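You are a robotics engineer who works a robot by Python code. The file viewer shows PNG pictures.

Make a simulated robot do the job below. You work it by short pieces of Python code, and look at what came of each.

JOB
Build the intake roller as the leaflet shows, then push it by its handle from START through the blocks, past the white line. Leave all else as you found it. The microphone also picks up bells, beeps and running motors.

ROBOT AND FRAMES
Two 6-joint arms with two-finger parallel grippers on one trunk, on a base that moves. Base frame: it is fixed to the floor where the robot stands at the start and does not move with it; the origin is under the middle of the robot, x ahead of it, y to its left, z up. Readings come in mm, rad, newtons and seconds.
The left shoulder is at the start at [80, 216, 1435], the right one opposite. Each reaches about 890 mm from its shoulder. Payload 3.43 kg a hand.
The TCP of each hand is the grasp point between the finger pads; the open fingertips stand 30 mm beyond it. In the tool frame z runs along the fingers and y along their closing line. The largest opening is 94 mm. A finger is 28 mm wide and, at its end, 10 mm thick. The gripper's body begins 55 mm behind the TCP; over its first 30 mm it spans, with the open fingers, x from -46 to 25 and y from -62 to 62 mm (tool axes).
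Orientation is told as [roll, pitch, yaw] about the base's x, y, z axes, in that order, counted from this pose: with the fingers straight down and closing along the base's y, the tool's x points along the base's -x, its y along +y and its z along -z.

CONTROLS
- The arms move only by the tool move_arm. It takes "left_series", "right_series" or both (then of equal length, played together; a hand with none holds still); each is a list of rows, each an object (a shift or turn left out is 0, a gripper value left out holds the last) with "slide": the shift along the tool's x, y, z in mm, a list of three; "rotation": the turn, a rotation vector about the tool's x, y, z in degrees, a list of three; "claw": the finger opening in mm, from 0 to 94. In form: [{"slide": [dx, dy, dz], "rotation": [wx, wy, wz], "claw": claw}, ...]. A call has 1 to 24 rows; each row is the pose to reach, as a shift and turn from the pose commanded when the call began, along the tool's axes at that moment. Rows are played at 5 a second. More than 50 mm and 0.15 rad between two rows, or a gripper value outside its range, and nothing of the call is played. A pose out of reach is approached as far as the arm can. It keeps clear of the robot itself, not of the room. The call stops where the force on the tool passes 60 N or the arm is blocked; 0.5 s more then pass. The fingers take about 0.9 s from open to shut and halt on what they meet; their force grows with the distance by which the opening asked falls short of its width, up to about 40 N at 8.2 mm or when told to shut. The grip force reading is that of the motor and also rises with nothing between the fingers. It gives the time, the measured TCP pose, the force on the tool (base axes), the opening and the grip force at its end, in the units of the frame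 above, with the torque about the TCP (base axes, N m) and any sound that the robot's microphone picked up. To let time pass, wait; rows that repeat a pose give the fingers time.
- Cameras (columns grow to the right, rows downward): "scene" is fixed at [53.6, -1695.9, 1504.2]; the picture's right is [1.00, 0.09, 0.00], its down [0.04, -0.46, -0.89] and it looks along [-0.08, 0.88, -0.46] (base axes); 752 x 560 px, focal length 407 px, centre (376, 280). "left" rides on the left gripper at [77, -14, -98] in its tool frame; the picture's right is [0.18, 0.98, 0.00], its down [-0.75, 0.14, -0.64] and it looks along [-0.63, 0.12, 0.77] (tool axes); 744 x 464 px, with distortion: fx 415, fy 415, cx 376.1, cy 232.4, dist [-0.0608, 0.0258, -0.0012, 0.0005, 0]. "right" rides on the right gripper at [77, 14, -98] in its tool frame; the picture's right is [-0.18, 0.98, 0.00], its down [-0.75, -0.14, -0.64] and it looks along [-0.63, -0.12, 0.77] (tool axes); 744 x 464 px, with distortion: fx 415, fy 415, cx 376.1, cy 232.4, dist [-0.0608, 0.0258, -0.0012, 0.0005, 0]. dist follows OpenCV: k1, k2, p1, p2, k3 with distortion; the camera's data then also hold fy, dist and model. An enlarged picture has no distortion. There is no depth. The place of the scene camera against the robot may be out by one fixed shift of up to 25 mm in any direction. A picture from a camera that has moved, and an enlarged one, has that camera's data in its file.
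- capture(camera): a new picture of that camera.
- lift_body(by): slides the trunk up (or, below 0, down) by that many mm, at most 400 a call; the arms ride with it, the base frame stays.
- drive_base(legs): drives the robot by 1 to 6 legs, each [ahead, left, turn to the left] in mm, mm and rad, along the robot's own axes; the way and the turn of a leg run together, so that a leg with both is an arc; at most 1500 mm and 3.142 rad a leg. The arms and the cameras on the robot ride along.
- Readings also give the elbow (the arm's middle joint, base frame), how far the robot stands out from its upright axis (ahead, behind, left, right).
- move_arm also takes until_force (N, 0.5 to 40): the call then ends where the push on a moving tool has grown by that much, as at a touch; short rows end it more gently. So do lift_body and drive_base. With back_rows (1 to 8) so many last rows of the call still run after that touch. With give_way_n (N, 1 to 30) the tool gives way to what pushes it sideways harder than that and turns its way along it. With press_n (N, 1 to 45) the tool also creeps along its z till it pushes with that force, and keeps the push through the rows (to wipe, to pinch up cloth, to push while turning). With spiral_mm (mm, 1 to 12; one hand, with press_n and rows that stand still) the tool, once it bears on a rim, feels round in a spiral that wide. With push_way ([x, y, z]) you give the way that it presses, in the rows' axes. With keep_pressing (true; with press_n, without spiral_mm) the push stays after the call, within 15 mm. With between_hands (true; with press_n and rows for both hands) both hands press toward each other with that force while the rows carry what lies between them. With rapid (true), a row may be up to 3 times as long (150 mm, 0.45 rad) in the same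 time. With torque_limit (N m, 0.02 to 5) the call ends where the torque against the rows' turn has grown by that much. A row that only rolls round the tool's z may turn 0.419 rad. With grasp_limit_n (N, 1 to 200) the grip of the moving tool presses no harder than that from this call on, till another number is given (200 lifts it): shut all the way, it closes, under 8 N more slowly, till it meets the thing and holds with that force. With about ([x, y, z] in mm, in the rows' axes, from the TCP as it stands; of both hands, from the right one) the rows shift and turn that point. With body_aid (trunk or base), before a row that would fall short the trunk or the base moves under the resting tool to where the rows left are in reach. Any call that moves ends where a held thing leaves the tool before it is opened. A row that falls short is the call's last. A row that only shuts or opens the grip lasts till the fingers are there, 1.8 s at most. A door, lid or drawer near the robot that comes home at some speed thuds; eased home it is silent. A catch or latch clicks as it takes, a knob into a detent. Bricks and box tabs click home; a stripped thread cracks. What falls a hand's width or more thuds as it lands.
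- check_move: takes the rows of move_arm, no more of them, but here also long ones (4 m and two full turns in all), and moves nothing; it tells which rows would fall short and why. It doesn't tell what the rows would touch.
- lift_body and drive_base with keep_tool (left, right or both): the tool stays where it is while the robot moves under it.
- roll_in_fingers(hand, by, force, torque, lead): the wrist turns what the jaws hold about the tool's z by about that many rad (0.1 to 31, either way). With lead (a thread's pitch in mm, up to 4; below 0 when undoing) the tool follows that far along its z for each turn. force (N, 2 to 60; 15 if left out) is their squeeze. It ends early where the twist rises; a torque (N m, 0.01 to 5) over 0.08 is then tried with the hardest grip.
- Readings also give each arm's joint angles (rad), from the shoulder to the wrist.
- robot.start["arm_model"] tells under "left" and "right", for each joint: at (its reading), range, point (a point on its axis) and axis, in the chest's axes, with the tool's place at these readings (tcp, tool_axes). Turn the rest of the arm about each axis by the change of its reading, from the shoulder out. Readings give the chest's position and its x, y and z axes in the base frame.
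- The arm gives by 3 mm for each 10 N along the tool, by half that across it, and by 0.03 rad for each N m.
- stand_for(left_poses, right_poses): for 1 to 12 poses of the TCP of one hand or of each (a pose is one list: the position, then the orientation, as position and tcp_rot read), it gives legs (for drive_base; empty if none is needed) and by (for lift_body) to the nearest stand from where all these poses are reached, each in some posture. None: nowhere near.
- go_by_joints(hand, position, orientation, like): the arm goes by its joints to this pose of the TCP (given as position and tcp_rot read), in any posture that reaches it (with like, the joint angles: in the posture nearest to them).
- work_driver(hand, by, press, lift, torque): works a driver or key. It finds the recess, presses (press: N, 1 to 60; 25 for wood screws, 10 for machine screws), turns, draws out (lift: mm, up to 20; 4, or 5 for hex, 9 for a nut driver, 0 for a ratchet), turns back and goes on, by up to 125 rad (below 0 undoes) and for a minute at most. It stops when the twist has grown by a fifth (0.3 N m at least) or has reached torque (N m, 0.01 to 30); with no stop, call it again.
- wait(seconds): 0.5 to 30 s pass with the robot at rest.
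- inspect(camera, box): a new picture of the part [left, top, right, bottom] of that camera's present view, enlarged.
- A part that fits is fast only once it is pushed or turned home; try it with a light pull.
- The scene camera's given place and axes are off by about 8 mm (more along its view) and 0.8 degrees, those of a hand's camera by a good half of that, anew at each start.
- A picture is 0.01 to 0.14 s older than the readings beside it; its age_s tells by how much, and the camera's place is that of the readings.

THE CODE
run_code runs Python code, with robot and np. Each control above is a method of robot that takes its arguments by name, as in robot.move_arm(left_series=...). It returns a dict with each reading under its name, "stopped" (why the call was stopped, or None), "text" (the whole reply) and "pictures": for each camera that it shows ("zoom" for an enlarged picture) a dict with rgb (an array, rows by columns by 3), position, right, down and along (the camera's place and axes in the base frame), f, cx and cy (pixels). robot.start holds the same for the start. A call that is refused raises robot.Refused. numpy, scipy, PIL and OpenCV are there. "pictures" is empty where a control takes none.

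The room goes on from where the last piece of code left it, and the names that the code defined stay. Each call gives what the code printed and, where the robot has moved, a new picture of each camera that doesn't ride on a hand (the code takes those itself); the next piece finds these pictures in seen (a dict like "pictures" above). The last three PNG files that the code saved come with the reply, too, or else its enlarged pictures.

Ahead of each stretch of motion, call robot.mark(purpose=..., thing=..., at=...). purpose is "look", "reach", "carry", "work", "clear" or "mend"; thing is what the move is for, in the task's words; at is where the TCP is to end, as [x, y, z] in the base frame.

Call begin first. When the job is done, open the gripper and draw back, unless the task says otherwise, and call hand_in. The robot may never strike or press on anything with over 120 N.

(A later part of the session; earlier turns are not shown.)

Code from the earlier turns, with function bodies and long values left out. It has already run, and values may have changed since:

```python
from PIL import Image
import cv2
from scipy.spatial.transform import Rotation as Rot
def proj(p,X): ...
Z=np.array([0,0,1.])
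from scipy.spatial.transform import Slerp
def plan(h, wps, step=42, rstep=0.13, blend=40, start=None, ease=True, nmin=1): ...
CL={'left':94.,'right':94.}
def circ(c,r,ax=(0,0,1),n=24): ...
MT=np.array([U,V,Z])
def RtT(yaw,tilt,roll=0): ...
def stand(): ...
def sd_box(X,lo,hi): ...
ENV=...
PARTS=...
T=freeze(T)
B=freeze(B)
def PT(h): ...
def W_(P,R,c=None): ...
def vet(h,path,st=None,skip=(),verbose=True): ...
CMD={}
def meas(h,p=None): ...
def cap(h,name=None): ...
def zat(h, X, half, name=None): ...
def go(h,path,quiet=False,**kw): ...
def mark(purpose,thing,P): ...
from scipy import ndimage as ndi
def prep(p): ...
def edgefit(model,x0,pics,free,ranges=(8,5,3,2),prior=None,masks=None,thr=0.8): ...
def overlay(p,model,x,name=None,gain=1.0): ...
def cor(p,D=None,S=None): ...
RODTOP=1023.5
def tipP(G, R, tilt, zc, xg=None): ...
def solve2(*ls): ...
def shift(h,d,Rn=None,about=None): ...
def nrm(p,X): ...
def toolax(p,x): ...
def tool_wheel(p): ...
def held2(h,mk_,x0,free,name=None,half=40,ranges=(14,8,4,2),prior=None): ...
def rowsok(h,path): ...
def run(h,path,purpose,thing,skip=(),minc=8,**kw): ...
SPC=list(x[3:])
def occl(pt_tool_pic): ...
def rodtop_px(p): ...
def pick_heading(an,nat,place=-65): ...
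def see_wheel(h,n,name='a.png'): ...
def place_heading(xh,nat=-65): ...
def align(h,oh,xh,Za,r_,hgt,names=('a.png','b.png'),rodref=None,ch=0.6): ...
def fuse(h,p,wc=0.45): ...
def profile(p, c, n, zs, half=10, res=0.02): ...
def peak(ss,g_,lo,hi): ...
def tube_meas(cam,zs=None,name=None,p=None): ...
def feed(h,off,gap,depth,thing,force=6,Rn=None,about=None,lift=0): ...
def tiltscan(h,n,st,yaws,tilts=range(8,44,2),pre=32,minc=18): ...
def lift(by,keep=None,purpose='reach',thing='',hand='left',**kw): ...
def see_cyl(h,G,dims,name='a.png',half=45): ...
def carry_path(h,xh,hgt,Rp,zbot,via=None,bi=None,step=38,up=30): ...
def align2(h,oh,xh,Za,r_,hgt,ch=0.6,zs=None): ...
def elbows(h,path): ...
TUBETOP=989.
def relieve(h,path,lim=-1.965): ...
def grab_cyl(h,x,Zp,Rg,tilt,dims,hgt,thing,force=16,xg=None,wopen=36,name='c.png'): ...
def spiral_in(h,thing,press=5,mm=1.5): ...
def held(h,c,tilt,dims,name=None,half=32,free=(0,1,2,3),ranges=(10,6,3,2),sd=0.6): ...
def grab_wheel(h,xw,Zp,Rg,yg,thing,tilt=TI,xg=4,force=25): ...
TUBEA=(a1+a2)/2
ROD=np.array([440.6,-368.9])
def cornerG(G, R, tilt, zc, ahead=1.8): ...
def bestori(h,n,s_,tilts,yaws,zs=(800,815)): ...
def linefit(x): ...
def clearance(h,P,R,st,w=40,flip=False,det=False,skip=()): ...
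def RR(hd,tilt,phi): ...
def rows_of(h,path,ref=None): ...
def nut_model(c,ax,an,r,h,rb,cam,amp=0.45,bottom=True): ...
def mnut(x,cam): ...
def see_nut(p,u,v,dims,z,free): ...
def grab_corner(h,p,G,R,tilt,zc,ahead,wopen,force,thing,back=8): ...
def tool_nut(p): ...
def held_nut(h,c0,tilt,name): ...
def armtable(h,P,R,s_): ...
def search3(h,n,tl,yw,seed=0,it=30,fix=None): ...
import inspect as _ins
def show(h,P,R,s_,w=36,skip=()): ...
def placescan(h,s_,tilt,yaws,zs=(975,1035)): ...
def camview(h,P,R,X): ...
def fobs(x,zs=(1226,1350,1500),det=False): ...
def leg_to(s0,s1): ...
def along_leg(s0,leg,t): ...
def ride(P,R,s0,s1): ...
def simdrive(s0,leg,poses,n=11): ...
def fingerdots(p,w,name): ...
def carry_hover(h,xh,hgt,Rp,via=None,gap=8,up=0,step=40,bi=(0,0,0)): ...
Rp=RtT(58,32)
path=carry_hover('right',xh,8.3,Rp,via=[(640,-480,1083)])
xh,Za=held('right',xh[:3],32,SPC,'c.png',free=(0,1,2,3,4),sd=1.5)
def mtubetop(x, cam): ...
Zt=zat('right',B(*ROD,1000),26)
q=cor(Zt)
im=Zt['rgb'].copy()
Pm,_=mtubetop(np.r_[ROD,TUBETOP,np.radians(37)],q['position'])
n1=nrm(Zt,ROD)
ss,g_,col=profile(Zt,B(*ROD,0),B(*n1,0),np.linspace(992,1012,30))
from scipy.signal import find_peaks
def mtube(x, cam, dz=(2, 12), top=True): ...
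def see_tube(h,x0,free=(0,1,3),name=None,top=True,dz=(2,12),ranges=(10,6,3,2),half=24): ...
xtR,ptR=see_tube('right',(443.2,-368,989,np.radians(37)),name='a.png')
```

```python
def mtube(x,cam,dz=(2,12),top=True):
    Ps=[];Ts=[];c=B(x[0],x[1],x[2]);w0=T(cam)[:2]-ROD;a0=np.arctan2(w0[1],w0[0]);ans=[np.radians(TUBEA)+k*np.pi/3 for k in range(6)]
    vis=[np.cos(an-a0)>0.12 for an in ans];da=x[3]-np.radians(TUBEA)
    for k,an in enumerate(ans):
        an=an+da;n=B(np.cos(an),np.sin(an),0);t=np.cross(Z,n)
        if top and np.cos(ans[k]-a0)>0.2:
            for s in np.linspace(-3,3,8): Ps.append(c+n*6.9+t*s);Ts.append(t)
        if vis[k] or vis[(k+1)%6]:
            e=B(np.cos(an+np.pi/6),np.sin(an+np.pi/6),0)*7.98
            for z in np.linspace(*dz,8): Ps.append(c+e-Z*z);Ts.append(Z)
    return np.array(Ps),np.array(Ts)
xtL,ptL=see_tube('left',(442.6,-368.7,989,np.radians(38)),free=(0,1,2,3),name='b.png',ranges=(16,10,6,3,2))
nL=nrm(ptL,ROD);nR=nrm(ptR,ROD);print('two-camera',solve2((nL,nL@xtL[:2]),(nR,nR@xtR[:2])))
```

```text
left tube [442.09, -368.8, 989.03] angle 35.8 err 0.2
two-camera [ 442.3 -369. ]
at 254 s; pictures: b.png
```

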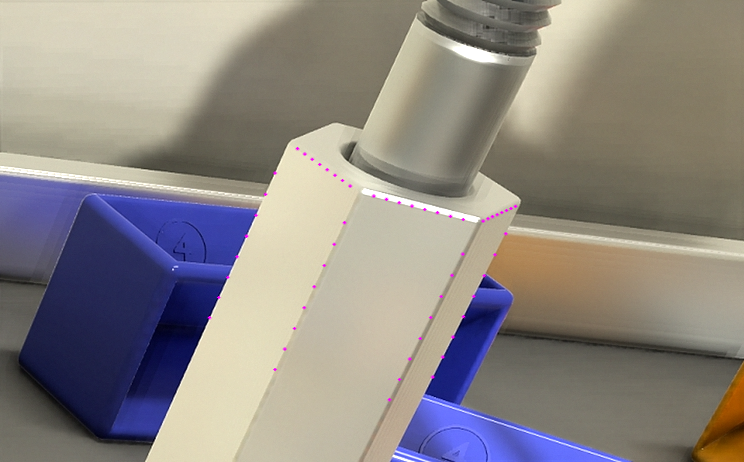

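```python
ROD=np.array([442.3,-368.9]);TUBEA=37.0
def part_side(oh,c,ax,r_,hgt,ch=0.6,name=None,span=3.0):
    Zo=zat(oh,c-Z*hgt/2,r_+16);n2=nrm(Zo,ROD);q=cor(Zo);im=prep(Zo);nb=B(*n2,0)
    def mo(x,cam):
        cc=c+nb*x[0]+Z*x[1];w=cam-cc;w-=ax*(w@ax);dd=np.linalg.norm(w);w/=dd;n=np.cross(ax,w);Ps=[];Ts=[]
        for sg in(1,-1):
            for z in np.linspace(ch+.2,min(hgt-1,max(2.4,hgt*.3)),10): Ps.append(cc-ax*(hgt-z)+r_*(sg*n*np.sqrt(1-(r_/dd)**2)+w*r_/dd));Ts.append(ax)
        for t in np.r_[np.linspace(-1.15,-.75,5),np.linspace(.75,1.15,5)]: rr=np.cos(t)*w+np.sin(t)*n;Ps.append(cc-ax*hgt+(r_-ch)*rr);Ts.append(np.cross(ax,rr))
        return np.array(Ps),np.array(Ts)
    best=None
    for dl in np.arange(-span,span+.01,.15):
        for dz in np.arange(-3.5,3.01,.25):
            Pm,Tm=mo([dl,dz],q['position']);uv=proj(q,Pm);tv=proj(q,Pm+.1*Tm)-uv;nv=np.c_[-tv[:,1],tv[:,0]];nv/=np.linalg.norm(nv,axis=1)[:,None]
            A_,B_=uv+1.5*nv,uv-1.5*nv;g_=np.linalg.norm(np.stack([ndi.map_coordinates(im[:,:,k],[A_[:,1],A_[:,0]],order=1,mode='nearest')-ndi.map_coordinates(im[:,:,k],[B_[:,1],B_[:,0]],order=1,mode='nearest') for k in range(3)]),axis=0)
            sc=np.log(g_+2).sum()
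            if best is None or sc>best[0]: best=(sc,dl,dz)
    xo,e=edgefit(mo,best[1:],[Zo],(0,1),ranges=(3,2))
    return xo,n2,Zo,mo
def rel(h,oh,xh,Za,r_,hgt,ch=0.6,dzo=(8,20),dzl=(3,14),x0=None):
    c=Za['P']+Za['R']@xh[:3];ax=toolax(Za,xh);ct=T(c);x0=np.r_[ROD,TUBETOP,np.radians(TUBEA)] if x0 is None else x0
    def tfit(cam,dz,name,top=False):
        p=zat(cam,B(*ROD,TUBETOP-(dz[0]+dz[1])/2+4),30);n=nrm(p,ROD)
        m=lambda y,cm:mtube(np.r_[x0[:2]+n*y[0],x0[2]+y[2],y[1]],cm,dz,top)
        y,e=min((edgefit(m,np.array([d,x0[3],0.]),[p],(0,1,2) if top else (0,1),ranges=(8,5,3,2)) for d in(-1.2,0,1.2)),key=lambda r:r[1]+.03*abs(np.degrees(r[0][1]-x0[3])))
        overlay(p,m,y,name,1.6);print(cam,'tube lateral',round(y[0],2),'angle',round(np.degrees(y[1]),1),'dz',round(y[2],2),'err',round(e,2));return x0[:2]+n*y[0],n,y,p,m
    t1,n1,y1,p1,m1=tfit(h,dzo,'a.png');t2,n2,y2,p2,m2=tfit(oh,dzl,None,top=True)
    xo,_,Zo,mo=part_side(oh,c,ax,r_,hgt,ch)
    overlay(Zo,lambda x,cm:tuple(np.vstack(k) for k in zip(mo(xo,cm),m2(y2,cm))),xo,'b.png',1.4)
    off=solve2((n1,n1@(ct[:2]-t1)),(n2,n2@(ct[:2]-t2)+xo[0]));gap=ct[2]+xo[1]-hgt-(TUBETOP+y2[2])
    print('offset',np.round(off,2).tolist(),'gap',round(gap,1),'| pose-based',np.round(ct[:2]-ROD,2).tolist(),round(ct[2]-hgt-TUBETOP,1),'side fit',np.round(xo,2).tolist(),'axis lean',np.round(np.degrees(T(ax)[:2]),1).tolist())
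    return off,gap,np.degrees([y1[1],y2[1]])
P,R=PT('right');ct=T(Za['P']+Za['R']@xh[:3]);d=np.r_[(ROD-ct[:2])*0.8,0]
path=plan('right',[W_(P+d+[0,0,-5],R),W_(P+d+[0,0,993.5+8.3-ct[2]],R)],step=15,blend=4)
mark('carry','black spacer',path[-1][0]);r=go('right',path)
xh,Za=held('right',xh[:3],32,SPC,'c.png',free=(0,1,2,3,4),sd=1.5)
off,gap,ans=rel('right','left',xh,Za,SPC[0],SPC[1])
```

```text
right t 254.8 stop None | meas [ 439.8 -372.6 1023.9] meas-cmd [-1.2  0.1 -0.7] [ 0.3 -0.1  0. ] F [-0.8  0.1 -0.2] w 23.2 gf 15.1
  > stops so far: 1
in tool [8.23, 0.33, 22.41] lean [31.9, -0.6] err 0.62
right tube lateral 0.48 angle 38.1 dz 0.0 err 0.3
left tube lateral 0.09 angle 35.8 dz -0.04 err 0.32
offset [2.54, 2.38] gap 1.7 | pose-based [0.41, 0.6] 3.7 side fit [2.81, -2.06] axis lean [0.4, -0.6]
at 255 s; pictures: scene, c.png, a.png, b.png
```

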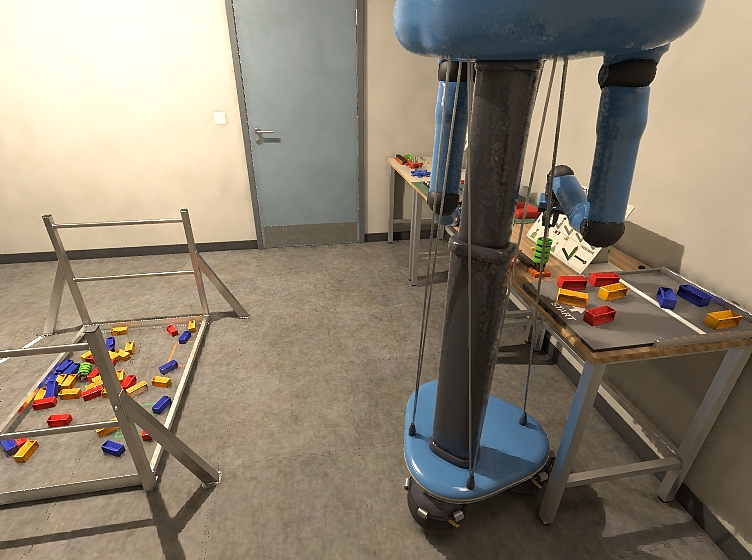

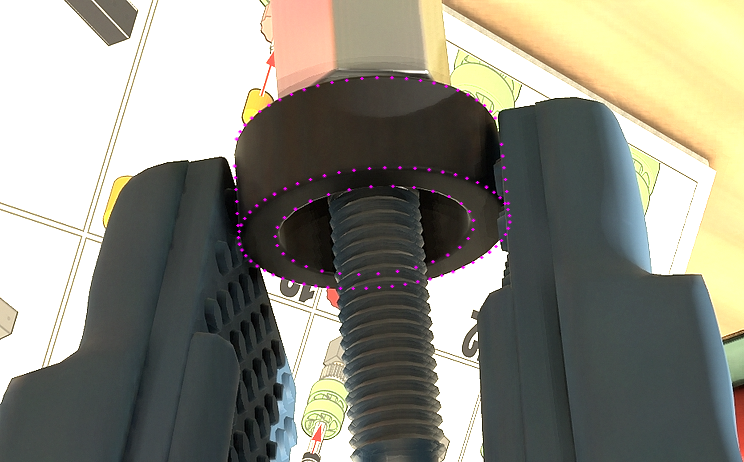

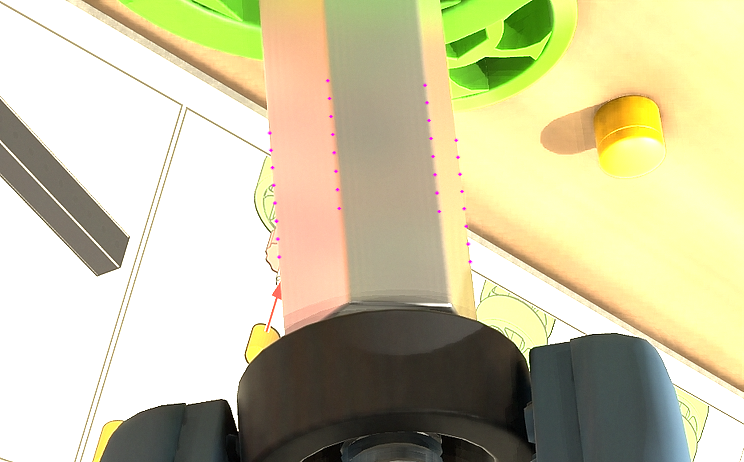

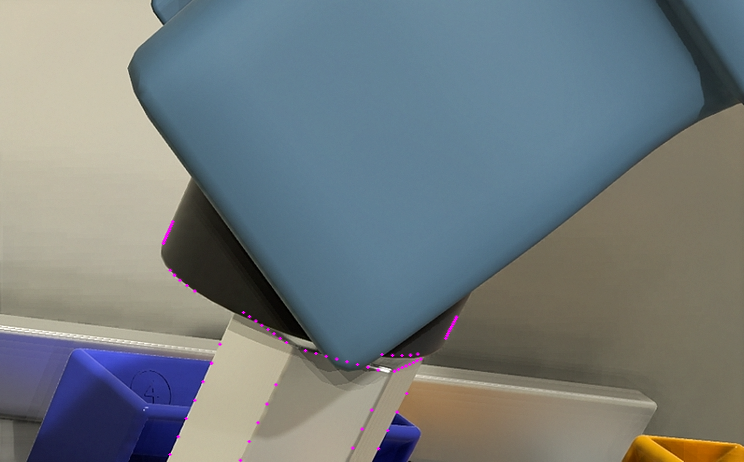

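```python
Pn,Rn=shift('right',[-off[0]*.9,-off[1]*.9,0.8])
go('right',plan('right',[W_(Pn,Rn)],step=3,ease=False))
xh,Za=held('right',xh[:3],32,SPC,None,free=(0,1,2,3,4),sd=1.5)
off,gap,ans=rel('right','left',xh,Za,SPC[0],SPC[1])
```

```text
right t 255.6 stop None | meas [ 438.4 -375.3 1023.9] meas-cmd [-0.3 -0.4 -1.6] [ 0.3 -0.1  0.1] F [-0.3  0.1 -0.4] w 23.2 gf 14.4
  > stops so far: 1
in tool [8.35, 0.39, 22.22] lean [32.0, -0.6] err 0.71
right tube lateral 0.45 angle 37.9 dz 0.0 err 0.19
left tube lateral 0.03 angle 35.8 dz -0.09 err 0.22
offset [0.15, -0.37] gap 1.5 | pose-based [-1.78, -1.96] 4.0 side fit [2.49, -2.59] axis lean [0.5, -0.4]
at 256 s; pictures: scene, a.png, b.png
```

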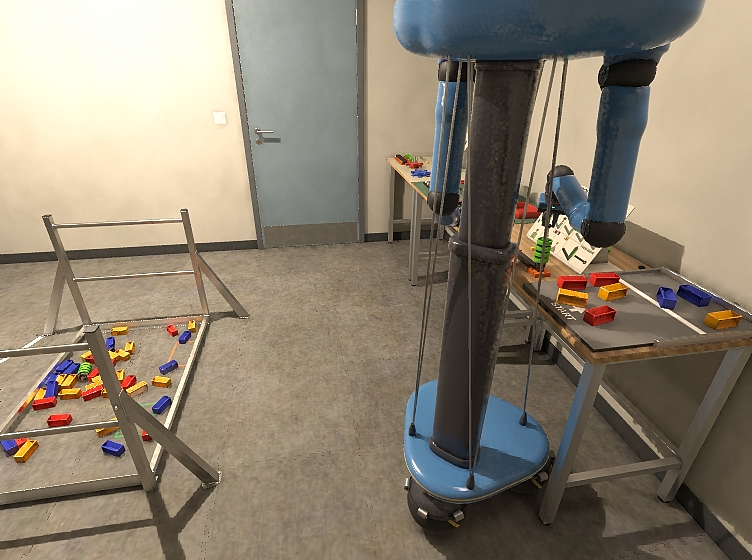

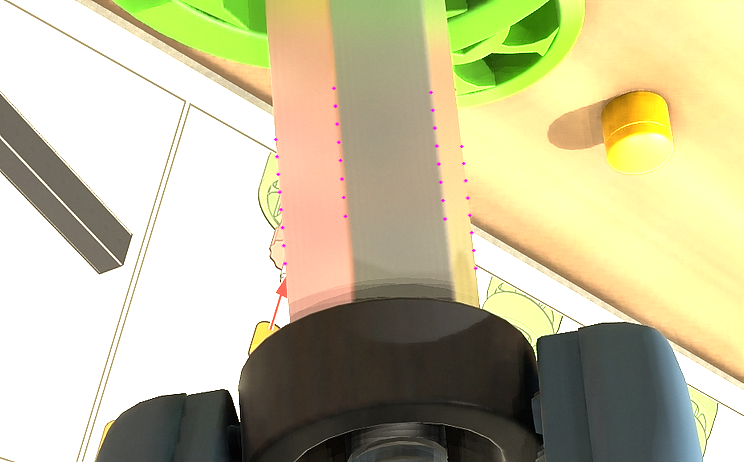

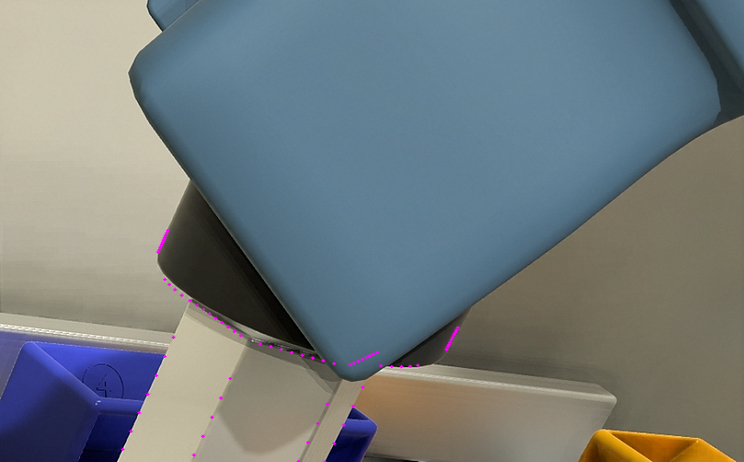

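```python
def feed2(h,off,gap,zbot,hgt_now,thing,force=5,Rn=None,about=None,g=.85):
    # from gap above the tube down till the part's bottom is at zbot
    P0_,Rn=shift(h,[-off[0]*g,-off[1]*g,0],Rn,about);tot=gap+TUBETOP-zbot
    zs=[0.3*gap,gap-0.2]+[gap+k for k in(1,2.4,4.2,6.5,9.5,13,17,21.5,26,30.5,35,39.5,44) if gap+k<tot-1.5]+[tot]
    mark('carry',thing,B(*(P0_-[0,0,zs[-1]])))
    return go(h,[W_(P0_+np.array([0,0,-z]),Rn,0) for z in zs],until_force=force)
r=feed2('right',off,gap,942.0,0,'black spacer')
p=zat('left',B(*ROD,950),45,'a.png');p=cap('right','b.png')
```

```text
right t 259.1 stop None | meas [ 437.3 -373.6  976.6] meas-cmd [-1.3  1.  -0.4] [ 0.2 -0.1  0.1] F [-0.2 -0.1 -0.3] w 23.2 gf 14.5
  > stops so far: 1
at 259 s; pictures: scene, a.png, b.png
```

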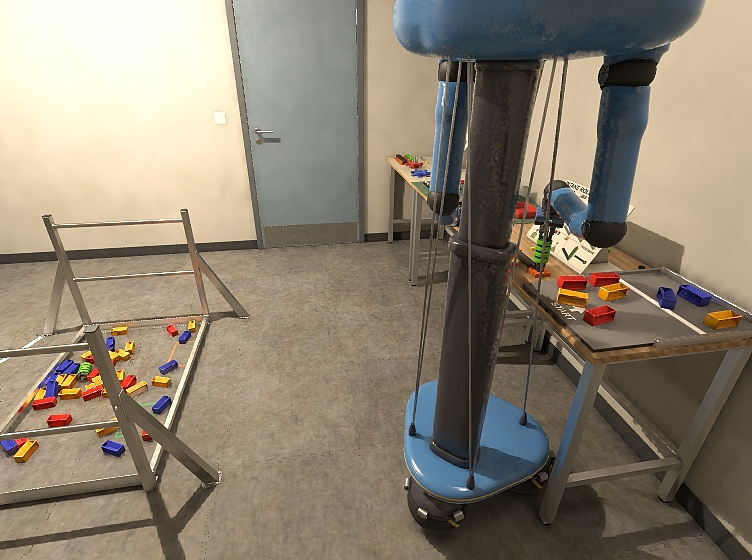

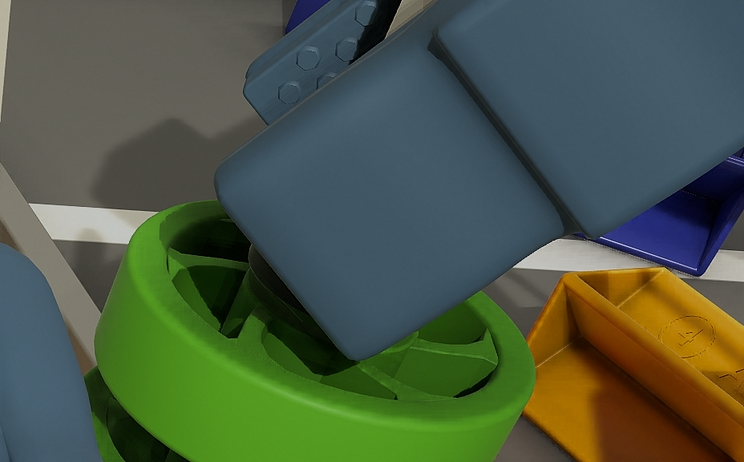

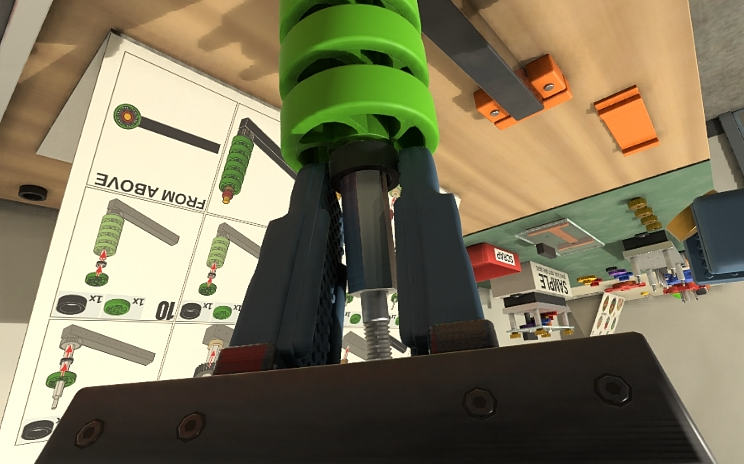

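```python
sN=stand();PARTS['wA']=(539.9,-220,66)
ENV['jig']=lambda X:np.min([sd_box(X,(427,-390,800),(456,-148,825)),sd_box(X,(405,-402,800),(479,-335,820)),sd_box(X,(405,-180,800),(479,-133,820)),sd_box(X,(366,-72,800),(405,55,811)),sd_box(X,(533,-159,800),(549,-143,813))],0)
STACK=949
for y in range(40,125,8):
    o=[]
    for t in (12,16,20,24):
        R=RtT(y,t);os_=[clearance('right',tipP(PARTS['wA'],R,t,z,4),R,sN,66,det=True) for z in(800.5,835)]
        ds={k:min(o_[3][k] for o_ in os_) for k in os_[0][3] if k!='table'};k=min(ds,key=ds.get);o.append((t,k,round(ds[k]),round(min(o_[1] for o_ in os_),2),round(max(o_[2] for o_ in os_))))
    print(y,o)
print([(t,placescan('right',sN,t,range(-20,160,5))) for t in (12,16,20,24)])
```

```text
40 [(12, 'rod', 23, np.float64(0.65), 0), (16, 'rod', 11, np.float64(0.74), 0), (20, 'rod', 2, np.float64(0.8), 0), (24, 'rod', -10, np.float64(0.85), 0)]
48 [(12, 'rod', 23, np.float64(0.67), 0), (16, 'rod', 10, np.float64(0.77), 0), (20, 'rod', 0, np.float64(0.83), 0), (24, 'rod', -11, np.float64(0.88), 0)]
56 [(12, 'rod', 23, np.float64(0.69), 0), (16, 'rod', 12, np.float64(0.78), 0), (20, 'rod', 1, np.float64(0.85), 0), (24, 'rod', -8, np.float64(0.91), 0)]
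64 [(12, 'stack', 23, np.float64(0.69), 0), (16, 'rod', 14, np.float64(0.79), 0), (20, 'rod', 5, np.float64(0.86), 0), (24, 'rod', -2, np.float64(0.92), 0)]
72 [(12, 'leaf', 24, np.float64(0.69), 0), (16, 'rod', 18, np.float64(0.79), 0), (20, 'rod', 11, np.float64(0.86), 0), (24, 'rod', 6, np.float64(0.91), 0)]
80 [(12, 'leaf', 24, np.float64(0.68), 0), (16, 'rod', 22, np.float64(0.78), 0), (20, 'rod', 18, np.float64(0.85), 0), (24, 'rod', 15, np.float64(0.9), 0)]
88 [(12, 'leaf', 23, np.float64(0.67), 0), (16, 'leaf', 23, np.float64(0.76), 0), (20, 'leaf', 22, np.float64(0.83), 0), (24, 'leaf', 22, np.float64(0.88), 0)]
96 [(12, 'leaf', 21, np.float64(0.64), 0), (16, 'leaf', 21, np.float64(0.73), 0), (20, 'leaf', 20, np.float64(0.79), 0), (24, 'leaf', 19, np.float64(0.84), 0)]
104 [(12, 'leaf', 20, np.float64(0.6), 0), (16, 'leaf', 19, np.float64(0.69), 0), (20, 'leaf', 19, np.float64(0.74), 0), (24, 'leaf', 18, np.float64(0.78), 0)]
112 [(12, 'leaf', 20, np.float64(0.56), 0), (16, 'leaf', 19, np.float64(0.63), 0), (20, 'leaf', 18, np.float64(0.68), 0), (24, 'leaf', 17, np.float64(0.72), 0)]
120 [(12, 'leaf', 21, np.float64(0.5), 0), (16, 'leaf', 20, np.float64(0.56), 0), (20, 'leaf', 18, np.float64(0.6), 0), (24, 'leaf', 17, np.float64(0.62), 0)]
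[(12, (35, 110)), (16, (20, 125)), (20, (15, 130)), (24, (10, 135))]
at 259 s; pictures: none, as the robot has not moved
```

```python
P,R=PT('right');yg=48;Rg=RtT(yg,12);Ppre=tipP(PARTS['wA'],Rg,12,838,4)
CL['right']=44
path=relieve('right',plan('right',[W_(P+[0,0,84],RtT(58,28),60),W_((500,-300,1060),RtT(54,20),68),W_(Ppre+[0,0,75],Rg,68),W_(Ppre,Rg,68)],blend=45))
for i in range(len(path)):
    Pp,Rr,c=path[i];print(i,np.round(T(Pp)),end=' ');show('right',T(Pp),MT@Rr,sN,10*np.ceil(c/10))
CL['right']=0
```

```text
0 [ 439. -375.  999.] [-0.61, -0.32, 2.12, -0.19, -1.3, 0.36] mar 0.44 viol 0 {'rod': 34}
1 [ 440. -373. 1037.] [-0.59, -0.27, 2.22, -0.16, -1.47, 0.32] mar 0.34 viol 0 {}
2 [ 453. -357. 1058.] [-0.56, -0.17, 2.22, -0.14, -1.6, 0.28] mar 0.35 viol 0 {}
3 [ 476. -329. 1060.] [-0.5, -0.04, 2.11, -0.11, -1.68, 0.26] mar 0.32 viol 0 {}
4 [ 497. -300. 1050.] [-0.47, 0.07, 1.96, -0.1, -1.7, 0.26] mar 0.31 viol 0 {}
5 [ 512. -276. 1025.] [-0.45, 0.15, 1.8, -0.09, -1.65, 0.28] mar 0.36 viol 0 {}
6 [ 523. -254.  993.] [-0.45, 0.22, 1.61, -0.08, -1.57, 0.31] mar 0.44 viol 0 {}
7 [ 533. -233.  961.] [-0.44, 0.3, 1.4, -0.08, -1.48, 0.34] mar 0.53 viol 0 {}
8 [ 538. -222.  924.] [-0.44, 0.35, 1.2, -0.07, -1.36, 0.37] mar 0.64 viol 0 {}
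9 [ 539. -221.  884.] [-0.44, 0.39, 1.03, -0.08, -1.22, 0.38] mar 0.79 viol 0 {'stack': 38}
10 [ 539. -221.  870.] [-0.44, 0.4, 0.95, -0.08, -1.16, 0.38] mar 0.84 viol 0 {'rod': 37, 'stack': 35}
at 259 s; pictures: none, as the robot has not moved
```

```python
mark('clear','black spacer',CMD['right'][0]);go('right',[W_(P,R,44)],quiet=True)
run('right',path,'reach','green wheel')
xw,Zp=see_wheel('right','wA','a.png');p=zat('left',B(*ROD,950),45,'b.png')
```

```text
right 11 rows; joint margin 0.31 (4, '[-0.47  0.07  1.96 -0.1  -1.7   0.26]') reach viol 0 {'rod': (34, 0), 'stack': (35, 10)}
right t 262.5 stop None | meas [ 539.6 -219.   870.1] meas-cmd [ 0.7  2.2 -0.1] [ 0.1  0.2 -0.1] F [ 0.7  0.3 -0.9] w 67.6 gf 0.0
  > stops so far: 1
[539.74, -220.66, 814.88, 0.52, 27.03, 21.89, 11.38, 7.4, 15.57] hex 30.0 err 0.3
at 263 s; pictures: scene, a.png, b.png
```

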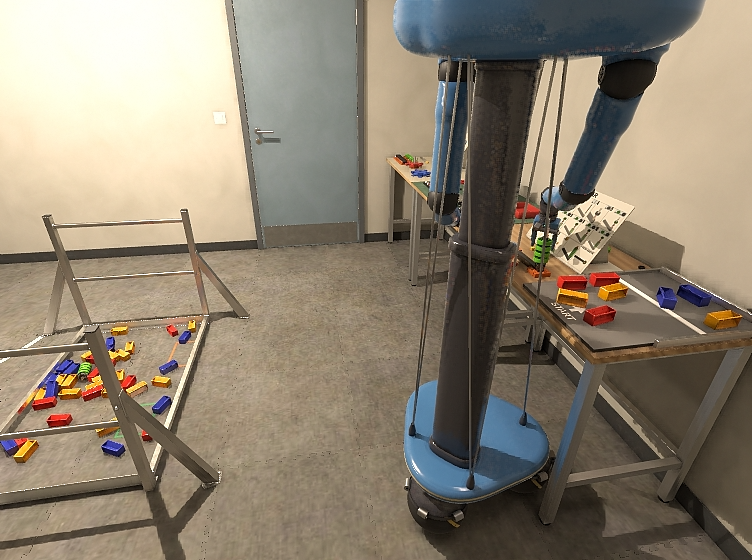

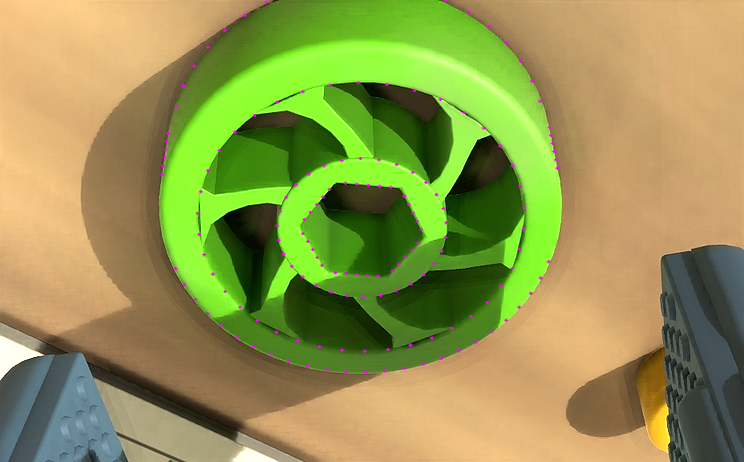

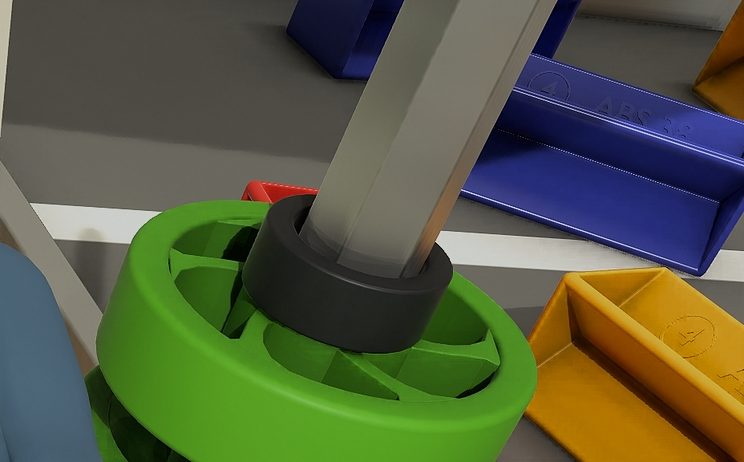

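```python
xw2=xw.copy();xw2[2]+=1.0
xh,Za=grab_wheel('right',xw2,Zp,Rg,yg,'green wheel',tilt=12,xg=4,force=24)
print(place_heading(xh,55))
```

```text
right t 265.0 stop None | meas [ 537.6 -221.1  833.9] meas-cmd [-0.8  2.1 -0.2] [ 0.2  0.2 -0.1] F [-0.7 -0.4 -0.6] w 52.5 gf 22.4
  > stops so far: 1
in tool [0.09, 0.06, 18.26] lean [11.7, 0.0] hexrel 11.7 [] err 0.42
55.34950012666988
at 265 s; pictures: scene, c.png
```

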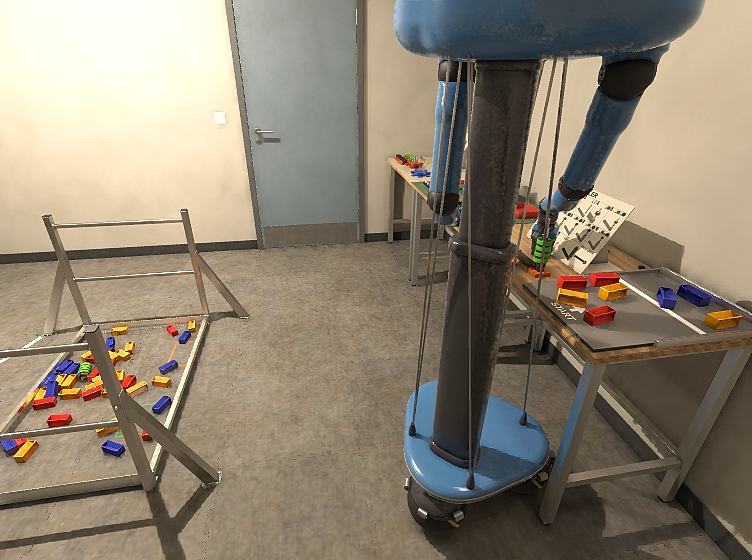

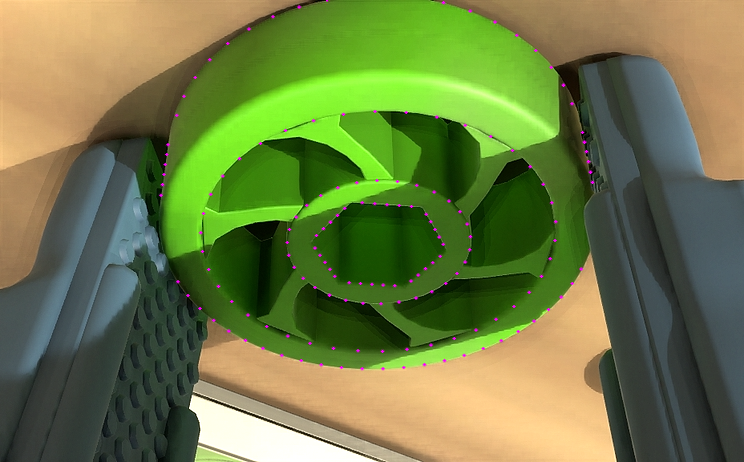

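```python
Rp=RtT(place_heading(xh,55),np.degrees(xh[3]))
P,R=PT('right')
def carry2(h,xh,hgt,Rp,zbot,via,bi,step=38):
    P,R=PT(h);Pf=np.r_[ROD,zbot+hgt]-Rp@xh[:3]+np.array(bi);Pt=Pf.copy();Pt[2]+=RODTOP+8-zbot
    last=np.array(via[-1],float) if via else P;dirn=(last-Pt)[:2];dirn/=np.linalg.norm(dirn);sl=Slerp([0,1],Rot.from_matrix(np.array([R,Rp])));n=len(via)
    wps=[W_(np.array(v,float),sl(i/n).as_matrix()) for i,v in enumerate(via)]+[W_(Pt+np.r_[dirn*65,10],Rp),W_(Pt+np.r_[0,0,4],Rp)]
    p1=plan(h,wps,blend=45,step=step);p2=plan(h,[W_(Pf,Rp)],step=15,start=p1[-1][:2])
    return relieve(h,p1)+p2
path=carry2('right',xh,14.75,Rp,994.5,[P+[0,0,70],(522,-255,1010)],(-0.8,-1.0,0))
CL['right']=0
vet('right',[(a_,b_,54) for a_,b_,c_ in path[:-4]])
run('right',path,'carry','green wheel',skip=('rod',),minc=15)
xh,Za=held2('right',tool_wheel,xh,(0,1,2,3,5),'c.png',half=45,ranges=(6,3,2))
off,gap,ans=rel('right','left',xh,Za,27.03,14.75,ch=1.2,dzo=(22,32))
```

```text
right 11 rows; joint margin 0.06 (9, '[-0.53 -0.03  2.17 -0.07 -1.95  0.29]') reach viol 0 {'leaf': (42, 0), 'rod': (28, 0), 'stack': (32, 0)}
right 15 rows; joint margin 0.06 (9, '[-0.53 -0.03  2.17 -0.07 -1.95  0.29]') reach viol 0 {'stack': (32, 0)}
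right t 268.5 stop None | meas [ 438.7 -372.4 1025.9] meas-cmd [-0.8  0.5 -1.3] [-0.   0.   0.1] F [ 0.   0.5 -0.1] w 52.5 gf 22.2
  > stops so far: 1
in tool [0.17, 0.12, 18.08] lean [11.7, 0.0] hexrel 12.1 [] err 0.46
right tube lateral 1.22 angle 35.8 dz 0.0 err 0.17
left tube lateral -0.06 angle 35.1 dz -0.41 err 0.33
offset [0.22, -0.85] gap 5.0 | pose-based [-1.19, -0.55] 5.3 side fit [0.59, -0.7] axis lean [0.0, 0.0]
at 268 s; pictures: scene, c.png, a.png, b.png
```

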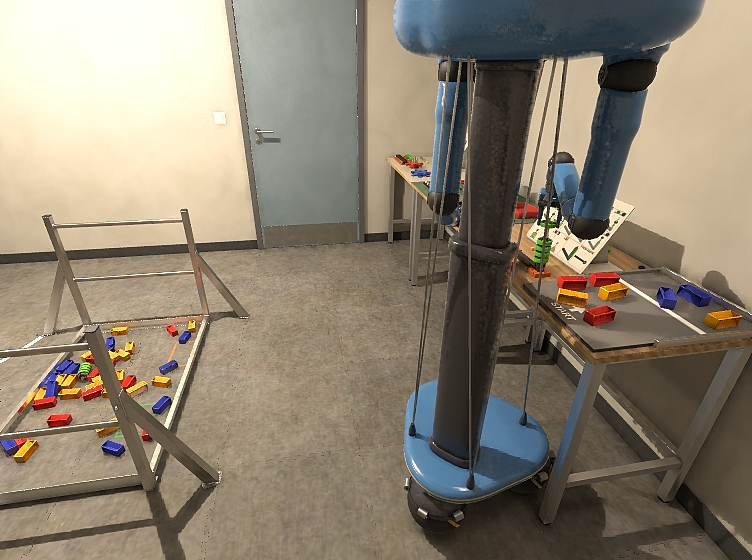

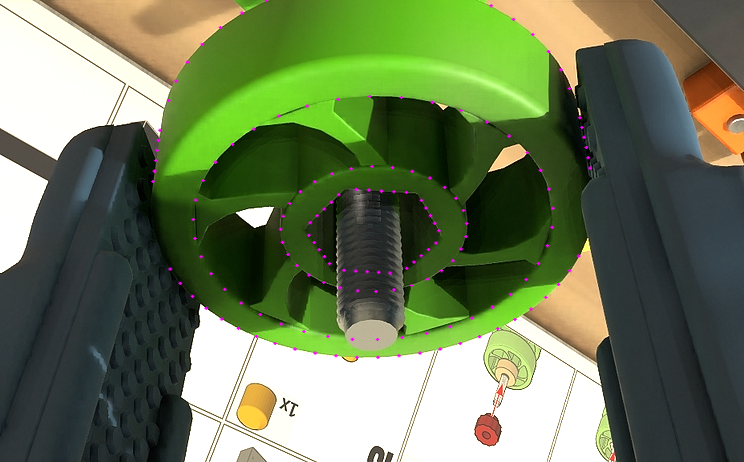

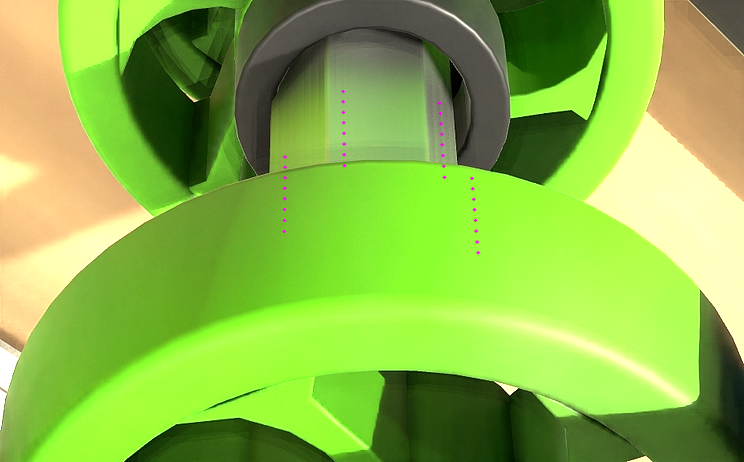

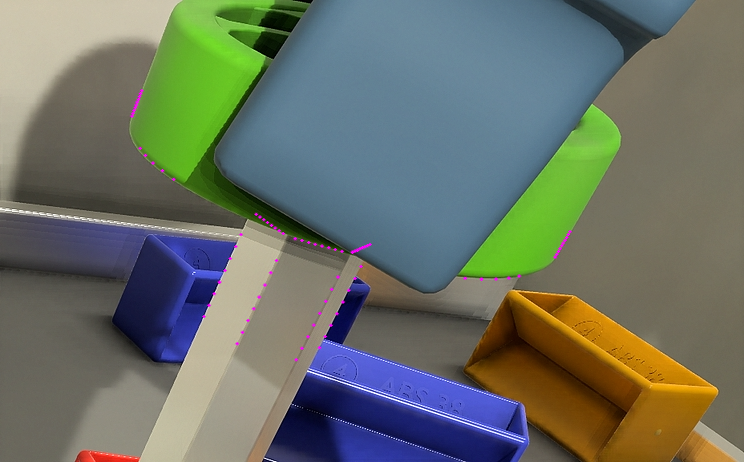

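```python
def rel2(h,oh,xh,Za,r_,hgt,ch=0.6,dzl=(4,16)):
    c=Za['P']+Za['R']@xh[:3];ax=toolax(Za,xh);ct=T(c);x0=np.r_[ROD,TUBETOP,np.radians(TUBEA-1)]
    Zt=zat(h,B(*ROD,RODTOP-8),24);uv,xr,mr=rodtop_px(Zt);n1=nrm(Zt,ROD);overlay(Zt,mr,xr,'a.png',1.3)
    p=zat(oh,B(*ROD,TUBETOP-(dzl[0]+dzl[1])/2+4),30);n2=nrm(p,ROD)
    m=lambda y,cm:mtube(np.r_[x0[:2]+n2*y[0],x0[2],y[1]],cm,dzl,False)
    y,e=min((edgefit(m,np.array([d,x0[3]]),[p],(0,1),ranges=(8,5,3,2)) for d in(-1.2,0,1.2)),key=lambda r:r[1]+.03*abs(np.degrees(r[0][1]-x0[3])))
    xo,_,Zo,mo=part_side(oh,c,ax,r_,hgt,ch)
    overlay(Zo,lambda x,cm:tuple(np.vstack(k) for k in zip(mo(xo,cm),m(y,cm))),xo,'b.png',1.4)
    off=solve2((n1,n1@(ct[:2]-xr[:2])),(n2,n2@(ct[:2]-ROD)-y[0]+xo[0]));gap=ct[2]+xo[1]-hgt-TUBETOP
    print('rod tip',np.round(xr,2).tolist(),'tube lateral',round(y[0],2),'angle',round(np.degrees(y[1]),1),'err',round(e,2))
    print('offset',np.round(off,2).tolist(),'gap',round(gap,1),'| own',np.round(ct[:2]-xr[:2],2).tolist(),'side fit',np.round(xo,2).tolist(),'axis lean',np.round(np.degrees(T(ax)[:2]),1).tolist())
    return off,gap,np.degrees(y[1])
off,gap,an=rel2('right','left',xh,Za,27.03,14.75,ch=1.2)
Rm=MT@Za['R'];print('wheel hex now',(np.degrees(np.arctan2(Rm[1,1],Rm[0,1]))+np.degrees(xh[5]))%60)
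```

```text
rod tip [442.7, -368.77, 3.0] tube lateral -2.13 angle 33.9 err 0.16
offset [0.58, 1.51] gap 4.6 | own [-1.59, -0.68] side fit [0.59, -0.7] axis lean [0.0, 0.0]
wheel hex now 37.52307057094882
at 268 s; pictures: a.png, b.png
```

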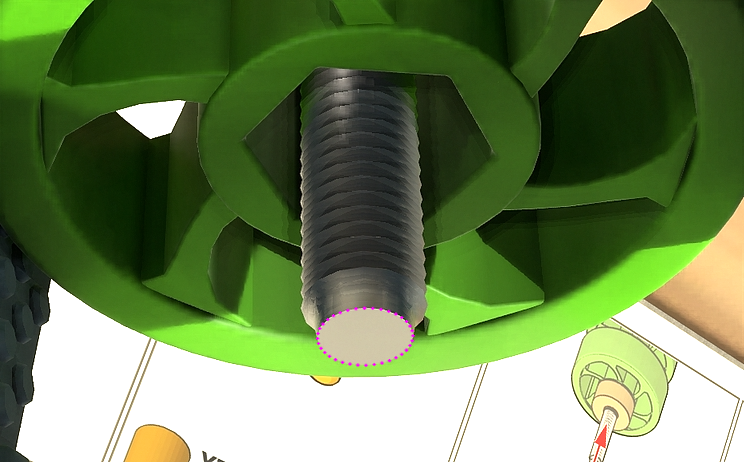

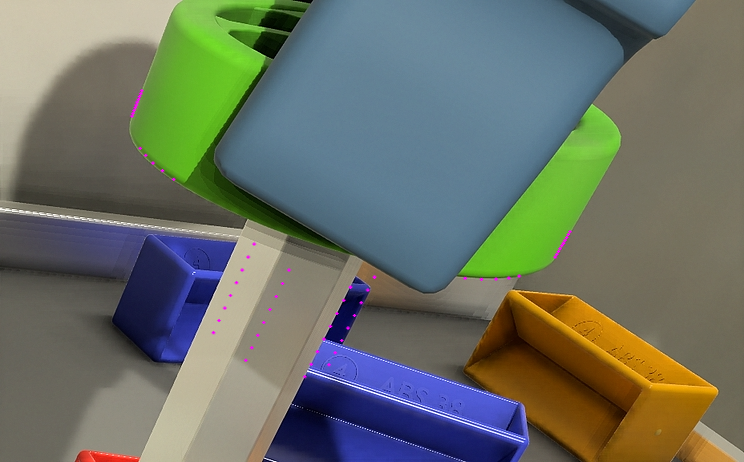

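```python
src=_ins.getsource(rel2).replace("for d in(-1.2,0,1.2)","for d in(0,)");exec(src)
off,gap,an=rel2('right','left',xh,Za,27.03,14.75,ch=1.2)
if np.linalg.norm(off)<1.3:
    r=feed2('right',off,gap,950.0,0,'green wheel',force=6)
    p=zat('left',B(*ROD,965),50,'a.png');p=cap('right','c.png')
```

```text
rod tip [442.7, -368.77, 3.0] tube lateral -0.04 angle 35.2 err 0.25
offset [-0.89, 0.02] gap 4.6 | own [-1.59, -0.68] side fit [0.59, -0.7] axis lean [0.0, 0.0]
right t 271.7 stop None | meas [ 440.7 -372.5  983. ] meas-cmd [ 0.4  0.4 -0.6] [ 0.1 -0.   0. ] F [-0.2 -0.4 -0.7] w 52.5 gf 22.3
  > stops so far: 1
at 272 s; pictures: scene, b.png, a.png, c.png
```

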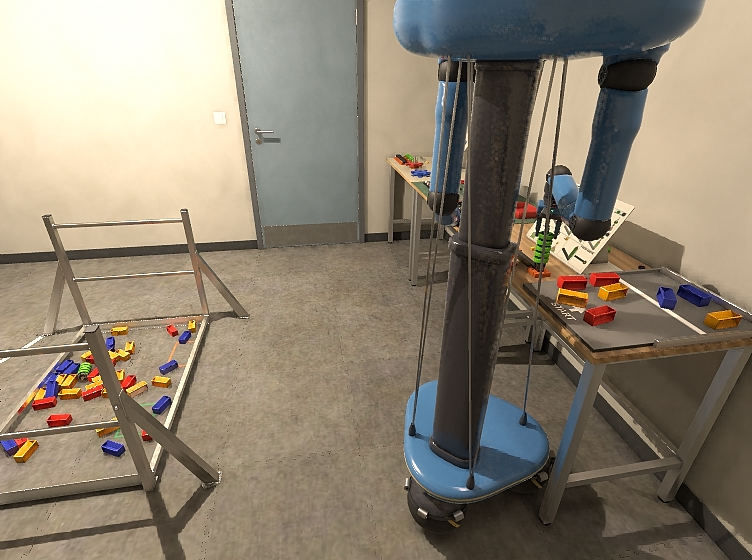

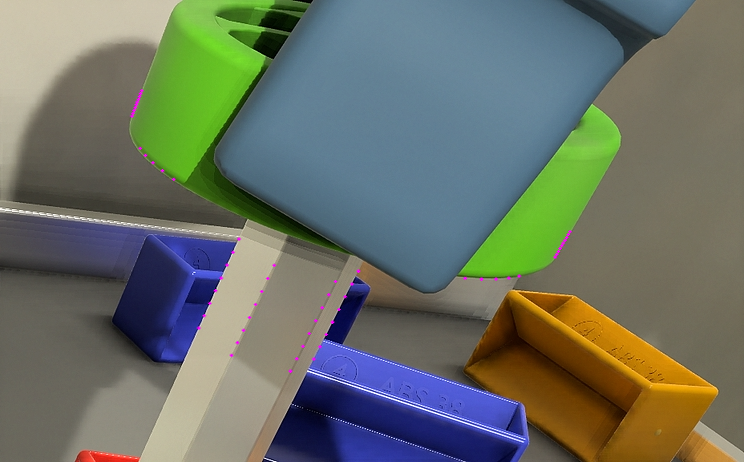

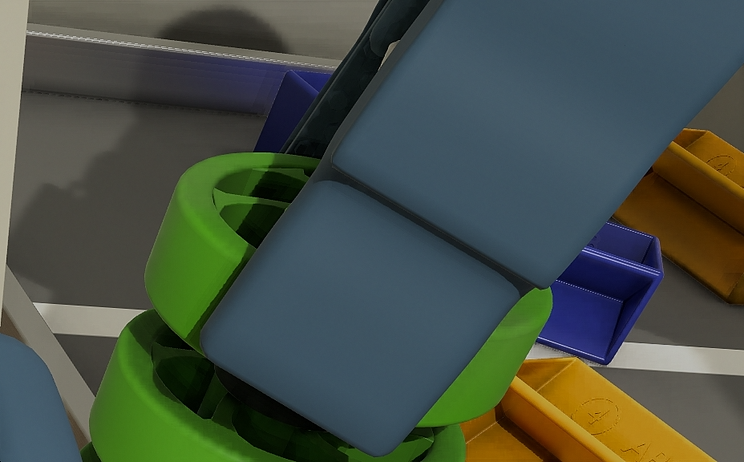

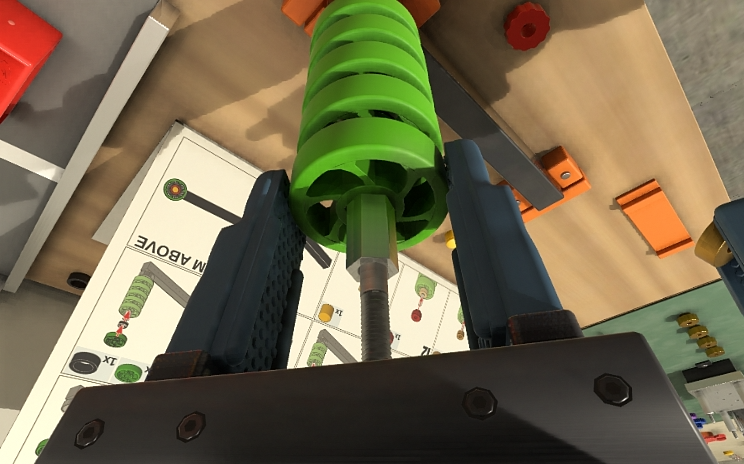

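```python
sN=stand();STACK=963.5
for z in (1380,1410,1430,1450):
    s_=(sN[0],sN[1],sN[2],z);out=[]
    for t in (16,18,20,22,24,26,28,30):
        best=None
        for y in range(0,60,3):
            R=RtT(y,t);os_=[clearance('right',tipP(PARTS['spR2'],R,t,zz,6)-np.r_[0,dv,0],R,s_,32,det=True) for zz,dv in((800.5,0),(835,8))]
            if max(o[2] for o in os_)>0 or min(o[0][3] for o in os_)<.4: continue
            ds={k:min(o[3][k] for o in os_) for k in os_[0][3] if k!='table'};k=min(ds,key=ds.get)
            if best is None or ds[k]>best[0]: best=(round(ds[k],1),k,y,round(os_[0][0][3],2))
        out.append((t,best,placescan('right',s_,t,range(20,110,5),zs=(975,1032))))
    print(z)
    for o in out: print('   ',o)
```

```text
1380
    (16, (np.float64(14.3), 'rail', 33, np.float64(0.73)), None)
    (18, (np.float64(13.9), 'wall', 39, np.float64(0.78)), None)
    (20, (np.float64(13.4), 'rail', 42, np.float64(0.83)), None)
    (22, (np.float64(13.0), 'rail', 45, np.float64(0.86)), None)
    (24, (np.float64(12.5), 'rail', 48, np.float64(0.89)), None)
    (26, (np.float64(11.9), 'rail', 51, np.float64(0.91)), None)
    (28, (np.float64(11.4), 'rail', 54, np.float64(0.92)), None)
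    (30, (np.float64(10.8), 'rail', 57, np.float64(0.93)), (60, 85))
1410
    (16, (np.float64(14.3), 'rail', 33, np.float64(0.48)), None)
    (18, (np.float64(13.9), 'wall', 39, np.float64(0.57)), None)
    (20, (np.float64(13.4), 'rail', 42, np.float64(0.63)), None)
    (22, (np.float64(13.0), 'rail', 45, np.float64(0.68)), None)
    (24, (np.float64(12.5), 'rail', 48, np.float64(0.72)), (65, 80))
    (26, (np.float64(11.9), 'rail', 51, np.float64(0.74)), (50, 95))
    (28, (np.float64(11.4), 'rail', 54, np.float64(0.75)), (40, 105))
    (30, (np.float64(10.8), 'rail', 57, np.float64(0.76)), (35, 105))
1430
    (16, None, None)
    (18, None, None)
    (20, (np.float64(13.4), 'rail', 42, np.float64(0.4)), None)
    (22, (np.float64(13.0), 'rail', 45, np.float64(0.49)), (50, 95))
    (24, (np.float64(12.5), 'rail', 48, np.float64(0.54)), (40, 105))
    (26, (np.float64(11.9), 'rail', 51, np.float64(0.58)), (35, 105))
    (28, (np.float64(11.4), 'rail', 54, np.float64(0.6)), (30, 105))
    (30, (np.float64(10.8), 'rail', 57, np.float64(0.6)), (25, 105))
1450
    (16, None, None)
    (18, None, (50, 95))
    (20, None, (40, 105))
    (22, None, (35, 105))
    (24, None, (30, 105))
    (26, (np.float64(11.8), 'rail', 39, np.float64(0.42)), (25, 105))
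    (28, (np.float64(11.3), 'rail', 27, np.float64(0.53)), (20, 105))
    (30, (np.float64(10.7), 'rail', 27, np.float64(0.58)), (20, 105))
at 272 s; pictures: none, as the robot has not moved
```

```python
P,R=PT('right');by=1425-sN[3];Rg=RtT(47,24);Ppre=tipP(PARTS['spR2'],Rg,24,834,6)-np.array([5,7,0]);print(Ppre,by)
for f in (0,.33,.66,1): show('right',Ppre-[0,0,by*f],Rg,sN+[0,0,0,by*(1-f)],32)
CL['right']=68
path=relieve('right',plan('right',[W_(P+[-6,-10,72],RtT(55,18),68),W_((600,-500,1045),RtT(52,24),50),W_((800,-480,985),Rg,33),W_(Ppre-[0,0,by],Rg,33)],blend=55))
vet('right',path)
CL['right']=0
```

```text
[ 867.3 -407.5  867. ] -67.70000000000005
[0.31, 0.54, 0.89, 0.17, -1.05, -0.43] mar 0.86 viol 0 {'wall': 20, 'fwall': 24}
[0.31, 0.54, 0.89, 0.17, -1.05, -0.43] mar 0.86 viol 0 {'wall': 20, 'fwall': 24}
[0.31, 0.54, 0.89, 0.17, -1.05, -0.43] mar 0.86 viol 0 {'wall': 20, 'fwall': 24}
[0.31, 0.54, 0.89, 0.17, -1.05, -0.43] mar 0.86 viol 0 {'wall': 20, 'fwall': 24}
right 16 rows; joint margin 0.26 (1, '[-0.55 -0.18  2.2  -0.1  -1.75  0.32]') reach viol 0 {'wall': (20, 15), 'leaf': (25, 12), 'rod': (37, 0), 'fwall': (21, 15)}
at 272 s; pictures: none, as the robot has not moved
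```

```python
mark('clear','green wheel',CMD['right'][0]);go('right',[W_(P,R,68)],quiet=True)
run('right',path,'reach','black spacer',minc=15)
r=lift(by,'left','reach','black spacer',hand='right');CMD['left']=meas('left')
xs,Zp=see_cyl('right',PARTS['spR2'],SPC,'a.png');p=cap('right','b.png');p=zat('left',B(*ROD,965),50,'c.png')
```

```text
right 16 rows; joint margin 0.26 (1, '[-0.55 -0.18  2.2  -0.1  -1.75  0.32]') reach viol 0 {'wall': (20, 15), 'leaf': (25, 12), 'rod': (37, 0), 'fwall': (21, 15)}
right t 276.3 stop None | meas [ 866.2 -407.3  933.8] meas-cmd [-1.1  0.2 -0.9] [-0.2  0.2  0.1] F [-0.2  0.3 -0.4] w 32.9 gf 0.1
  > stops so far: 1
kept left [ 0.3 -0.1  2.3]
right t 278.0 stop None | meas [ 865.8 -406.1  866. ] meas-cmd [-1.6  1.4 -1. ] [-0.2  0.2  0.1] F [-0.   0.2 -1.3] w 32.9 gf 0.0
  > stops so far: 1
stand [ 127.7 -596.6    0.8 1425.7]
[875.47, -398.37, 808.98, 11.88, 8.3, 8.71] err 0.49 bias [ 0.8 -0.8  0.3]
at 278 s; pictures: scene, a.png, b.png, c.png
```

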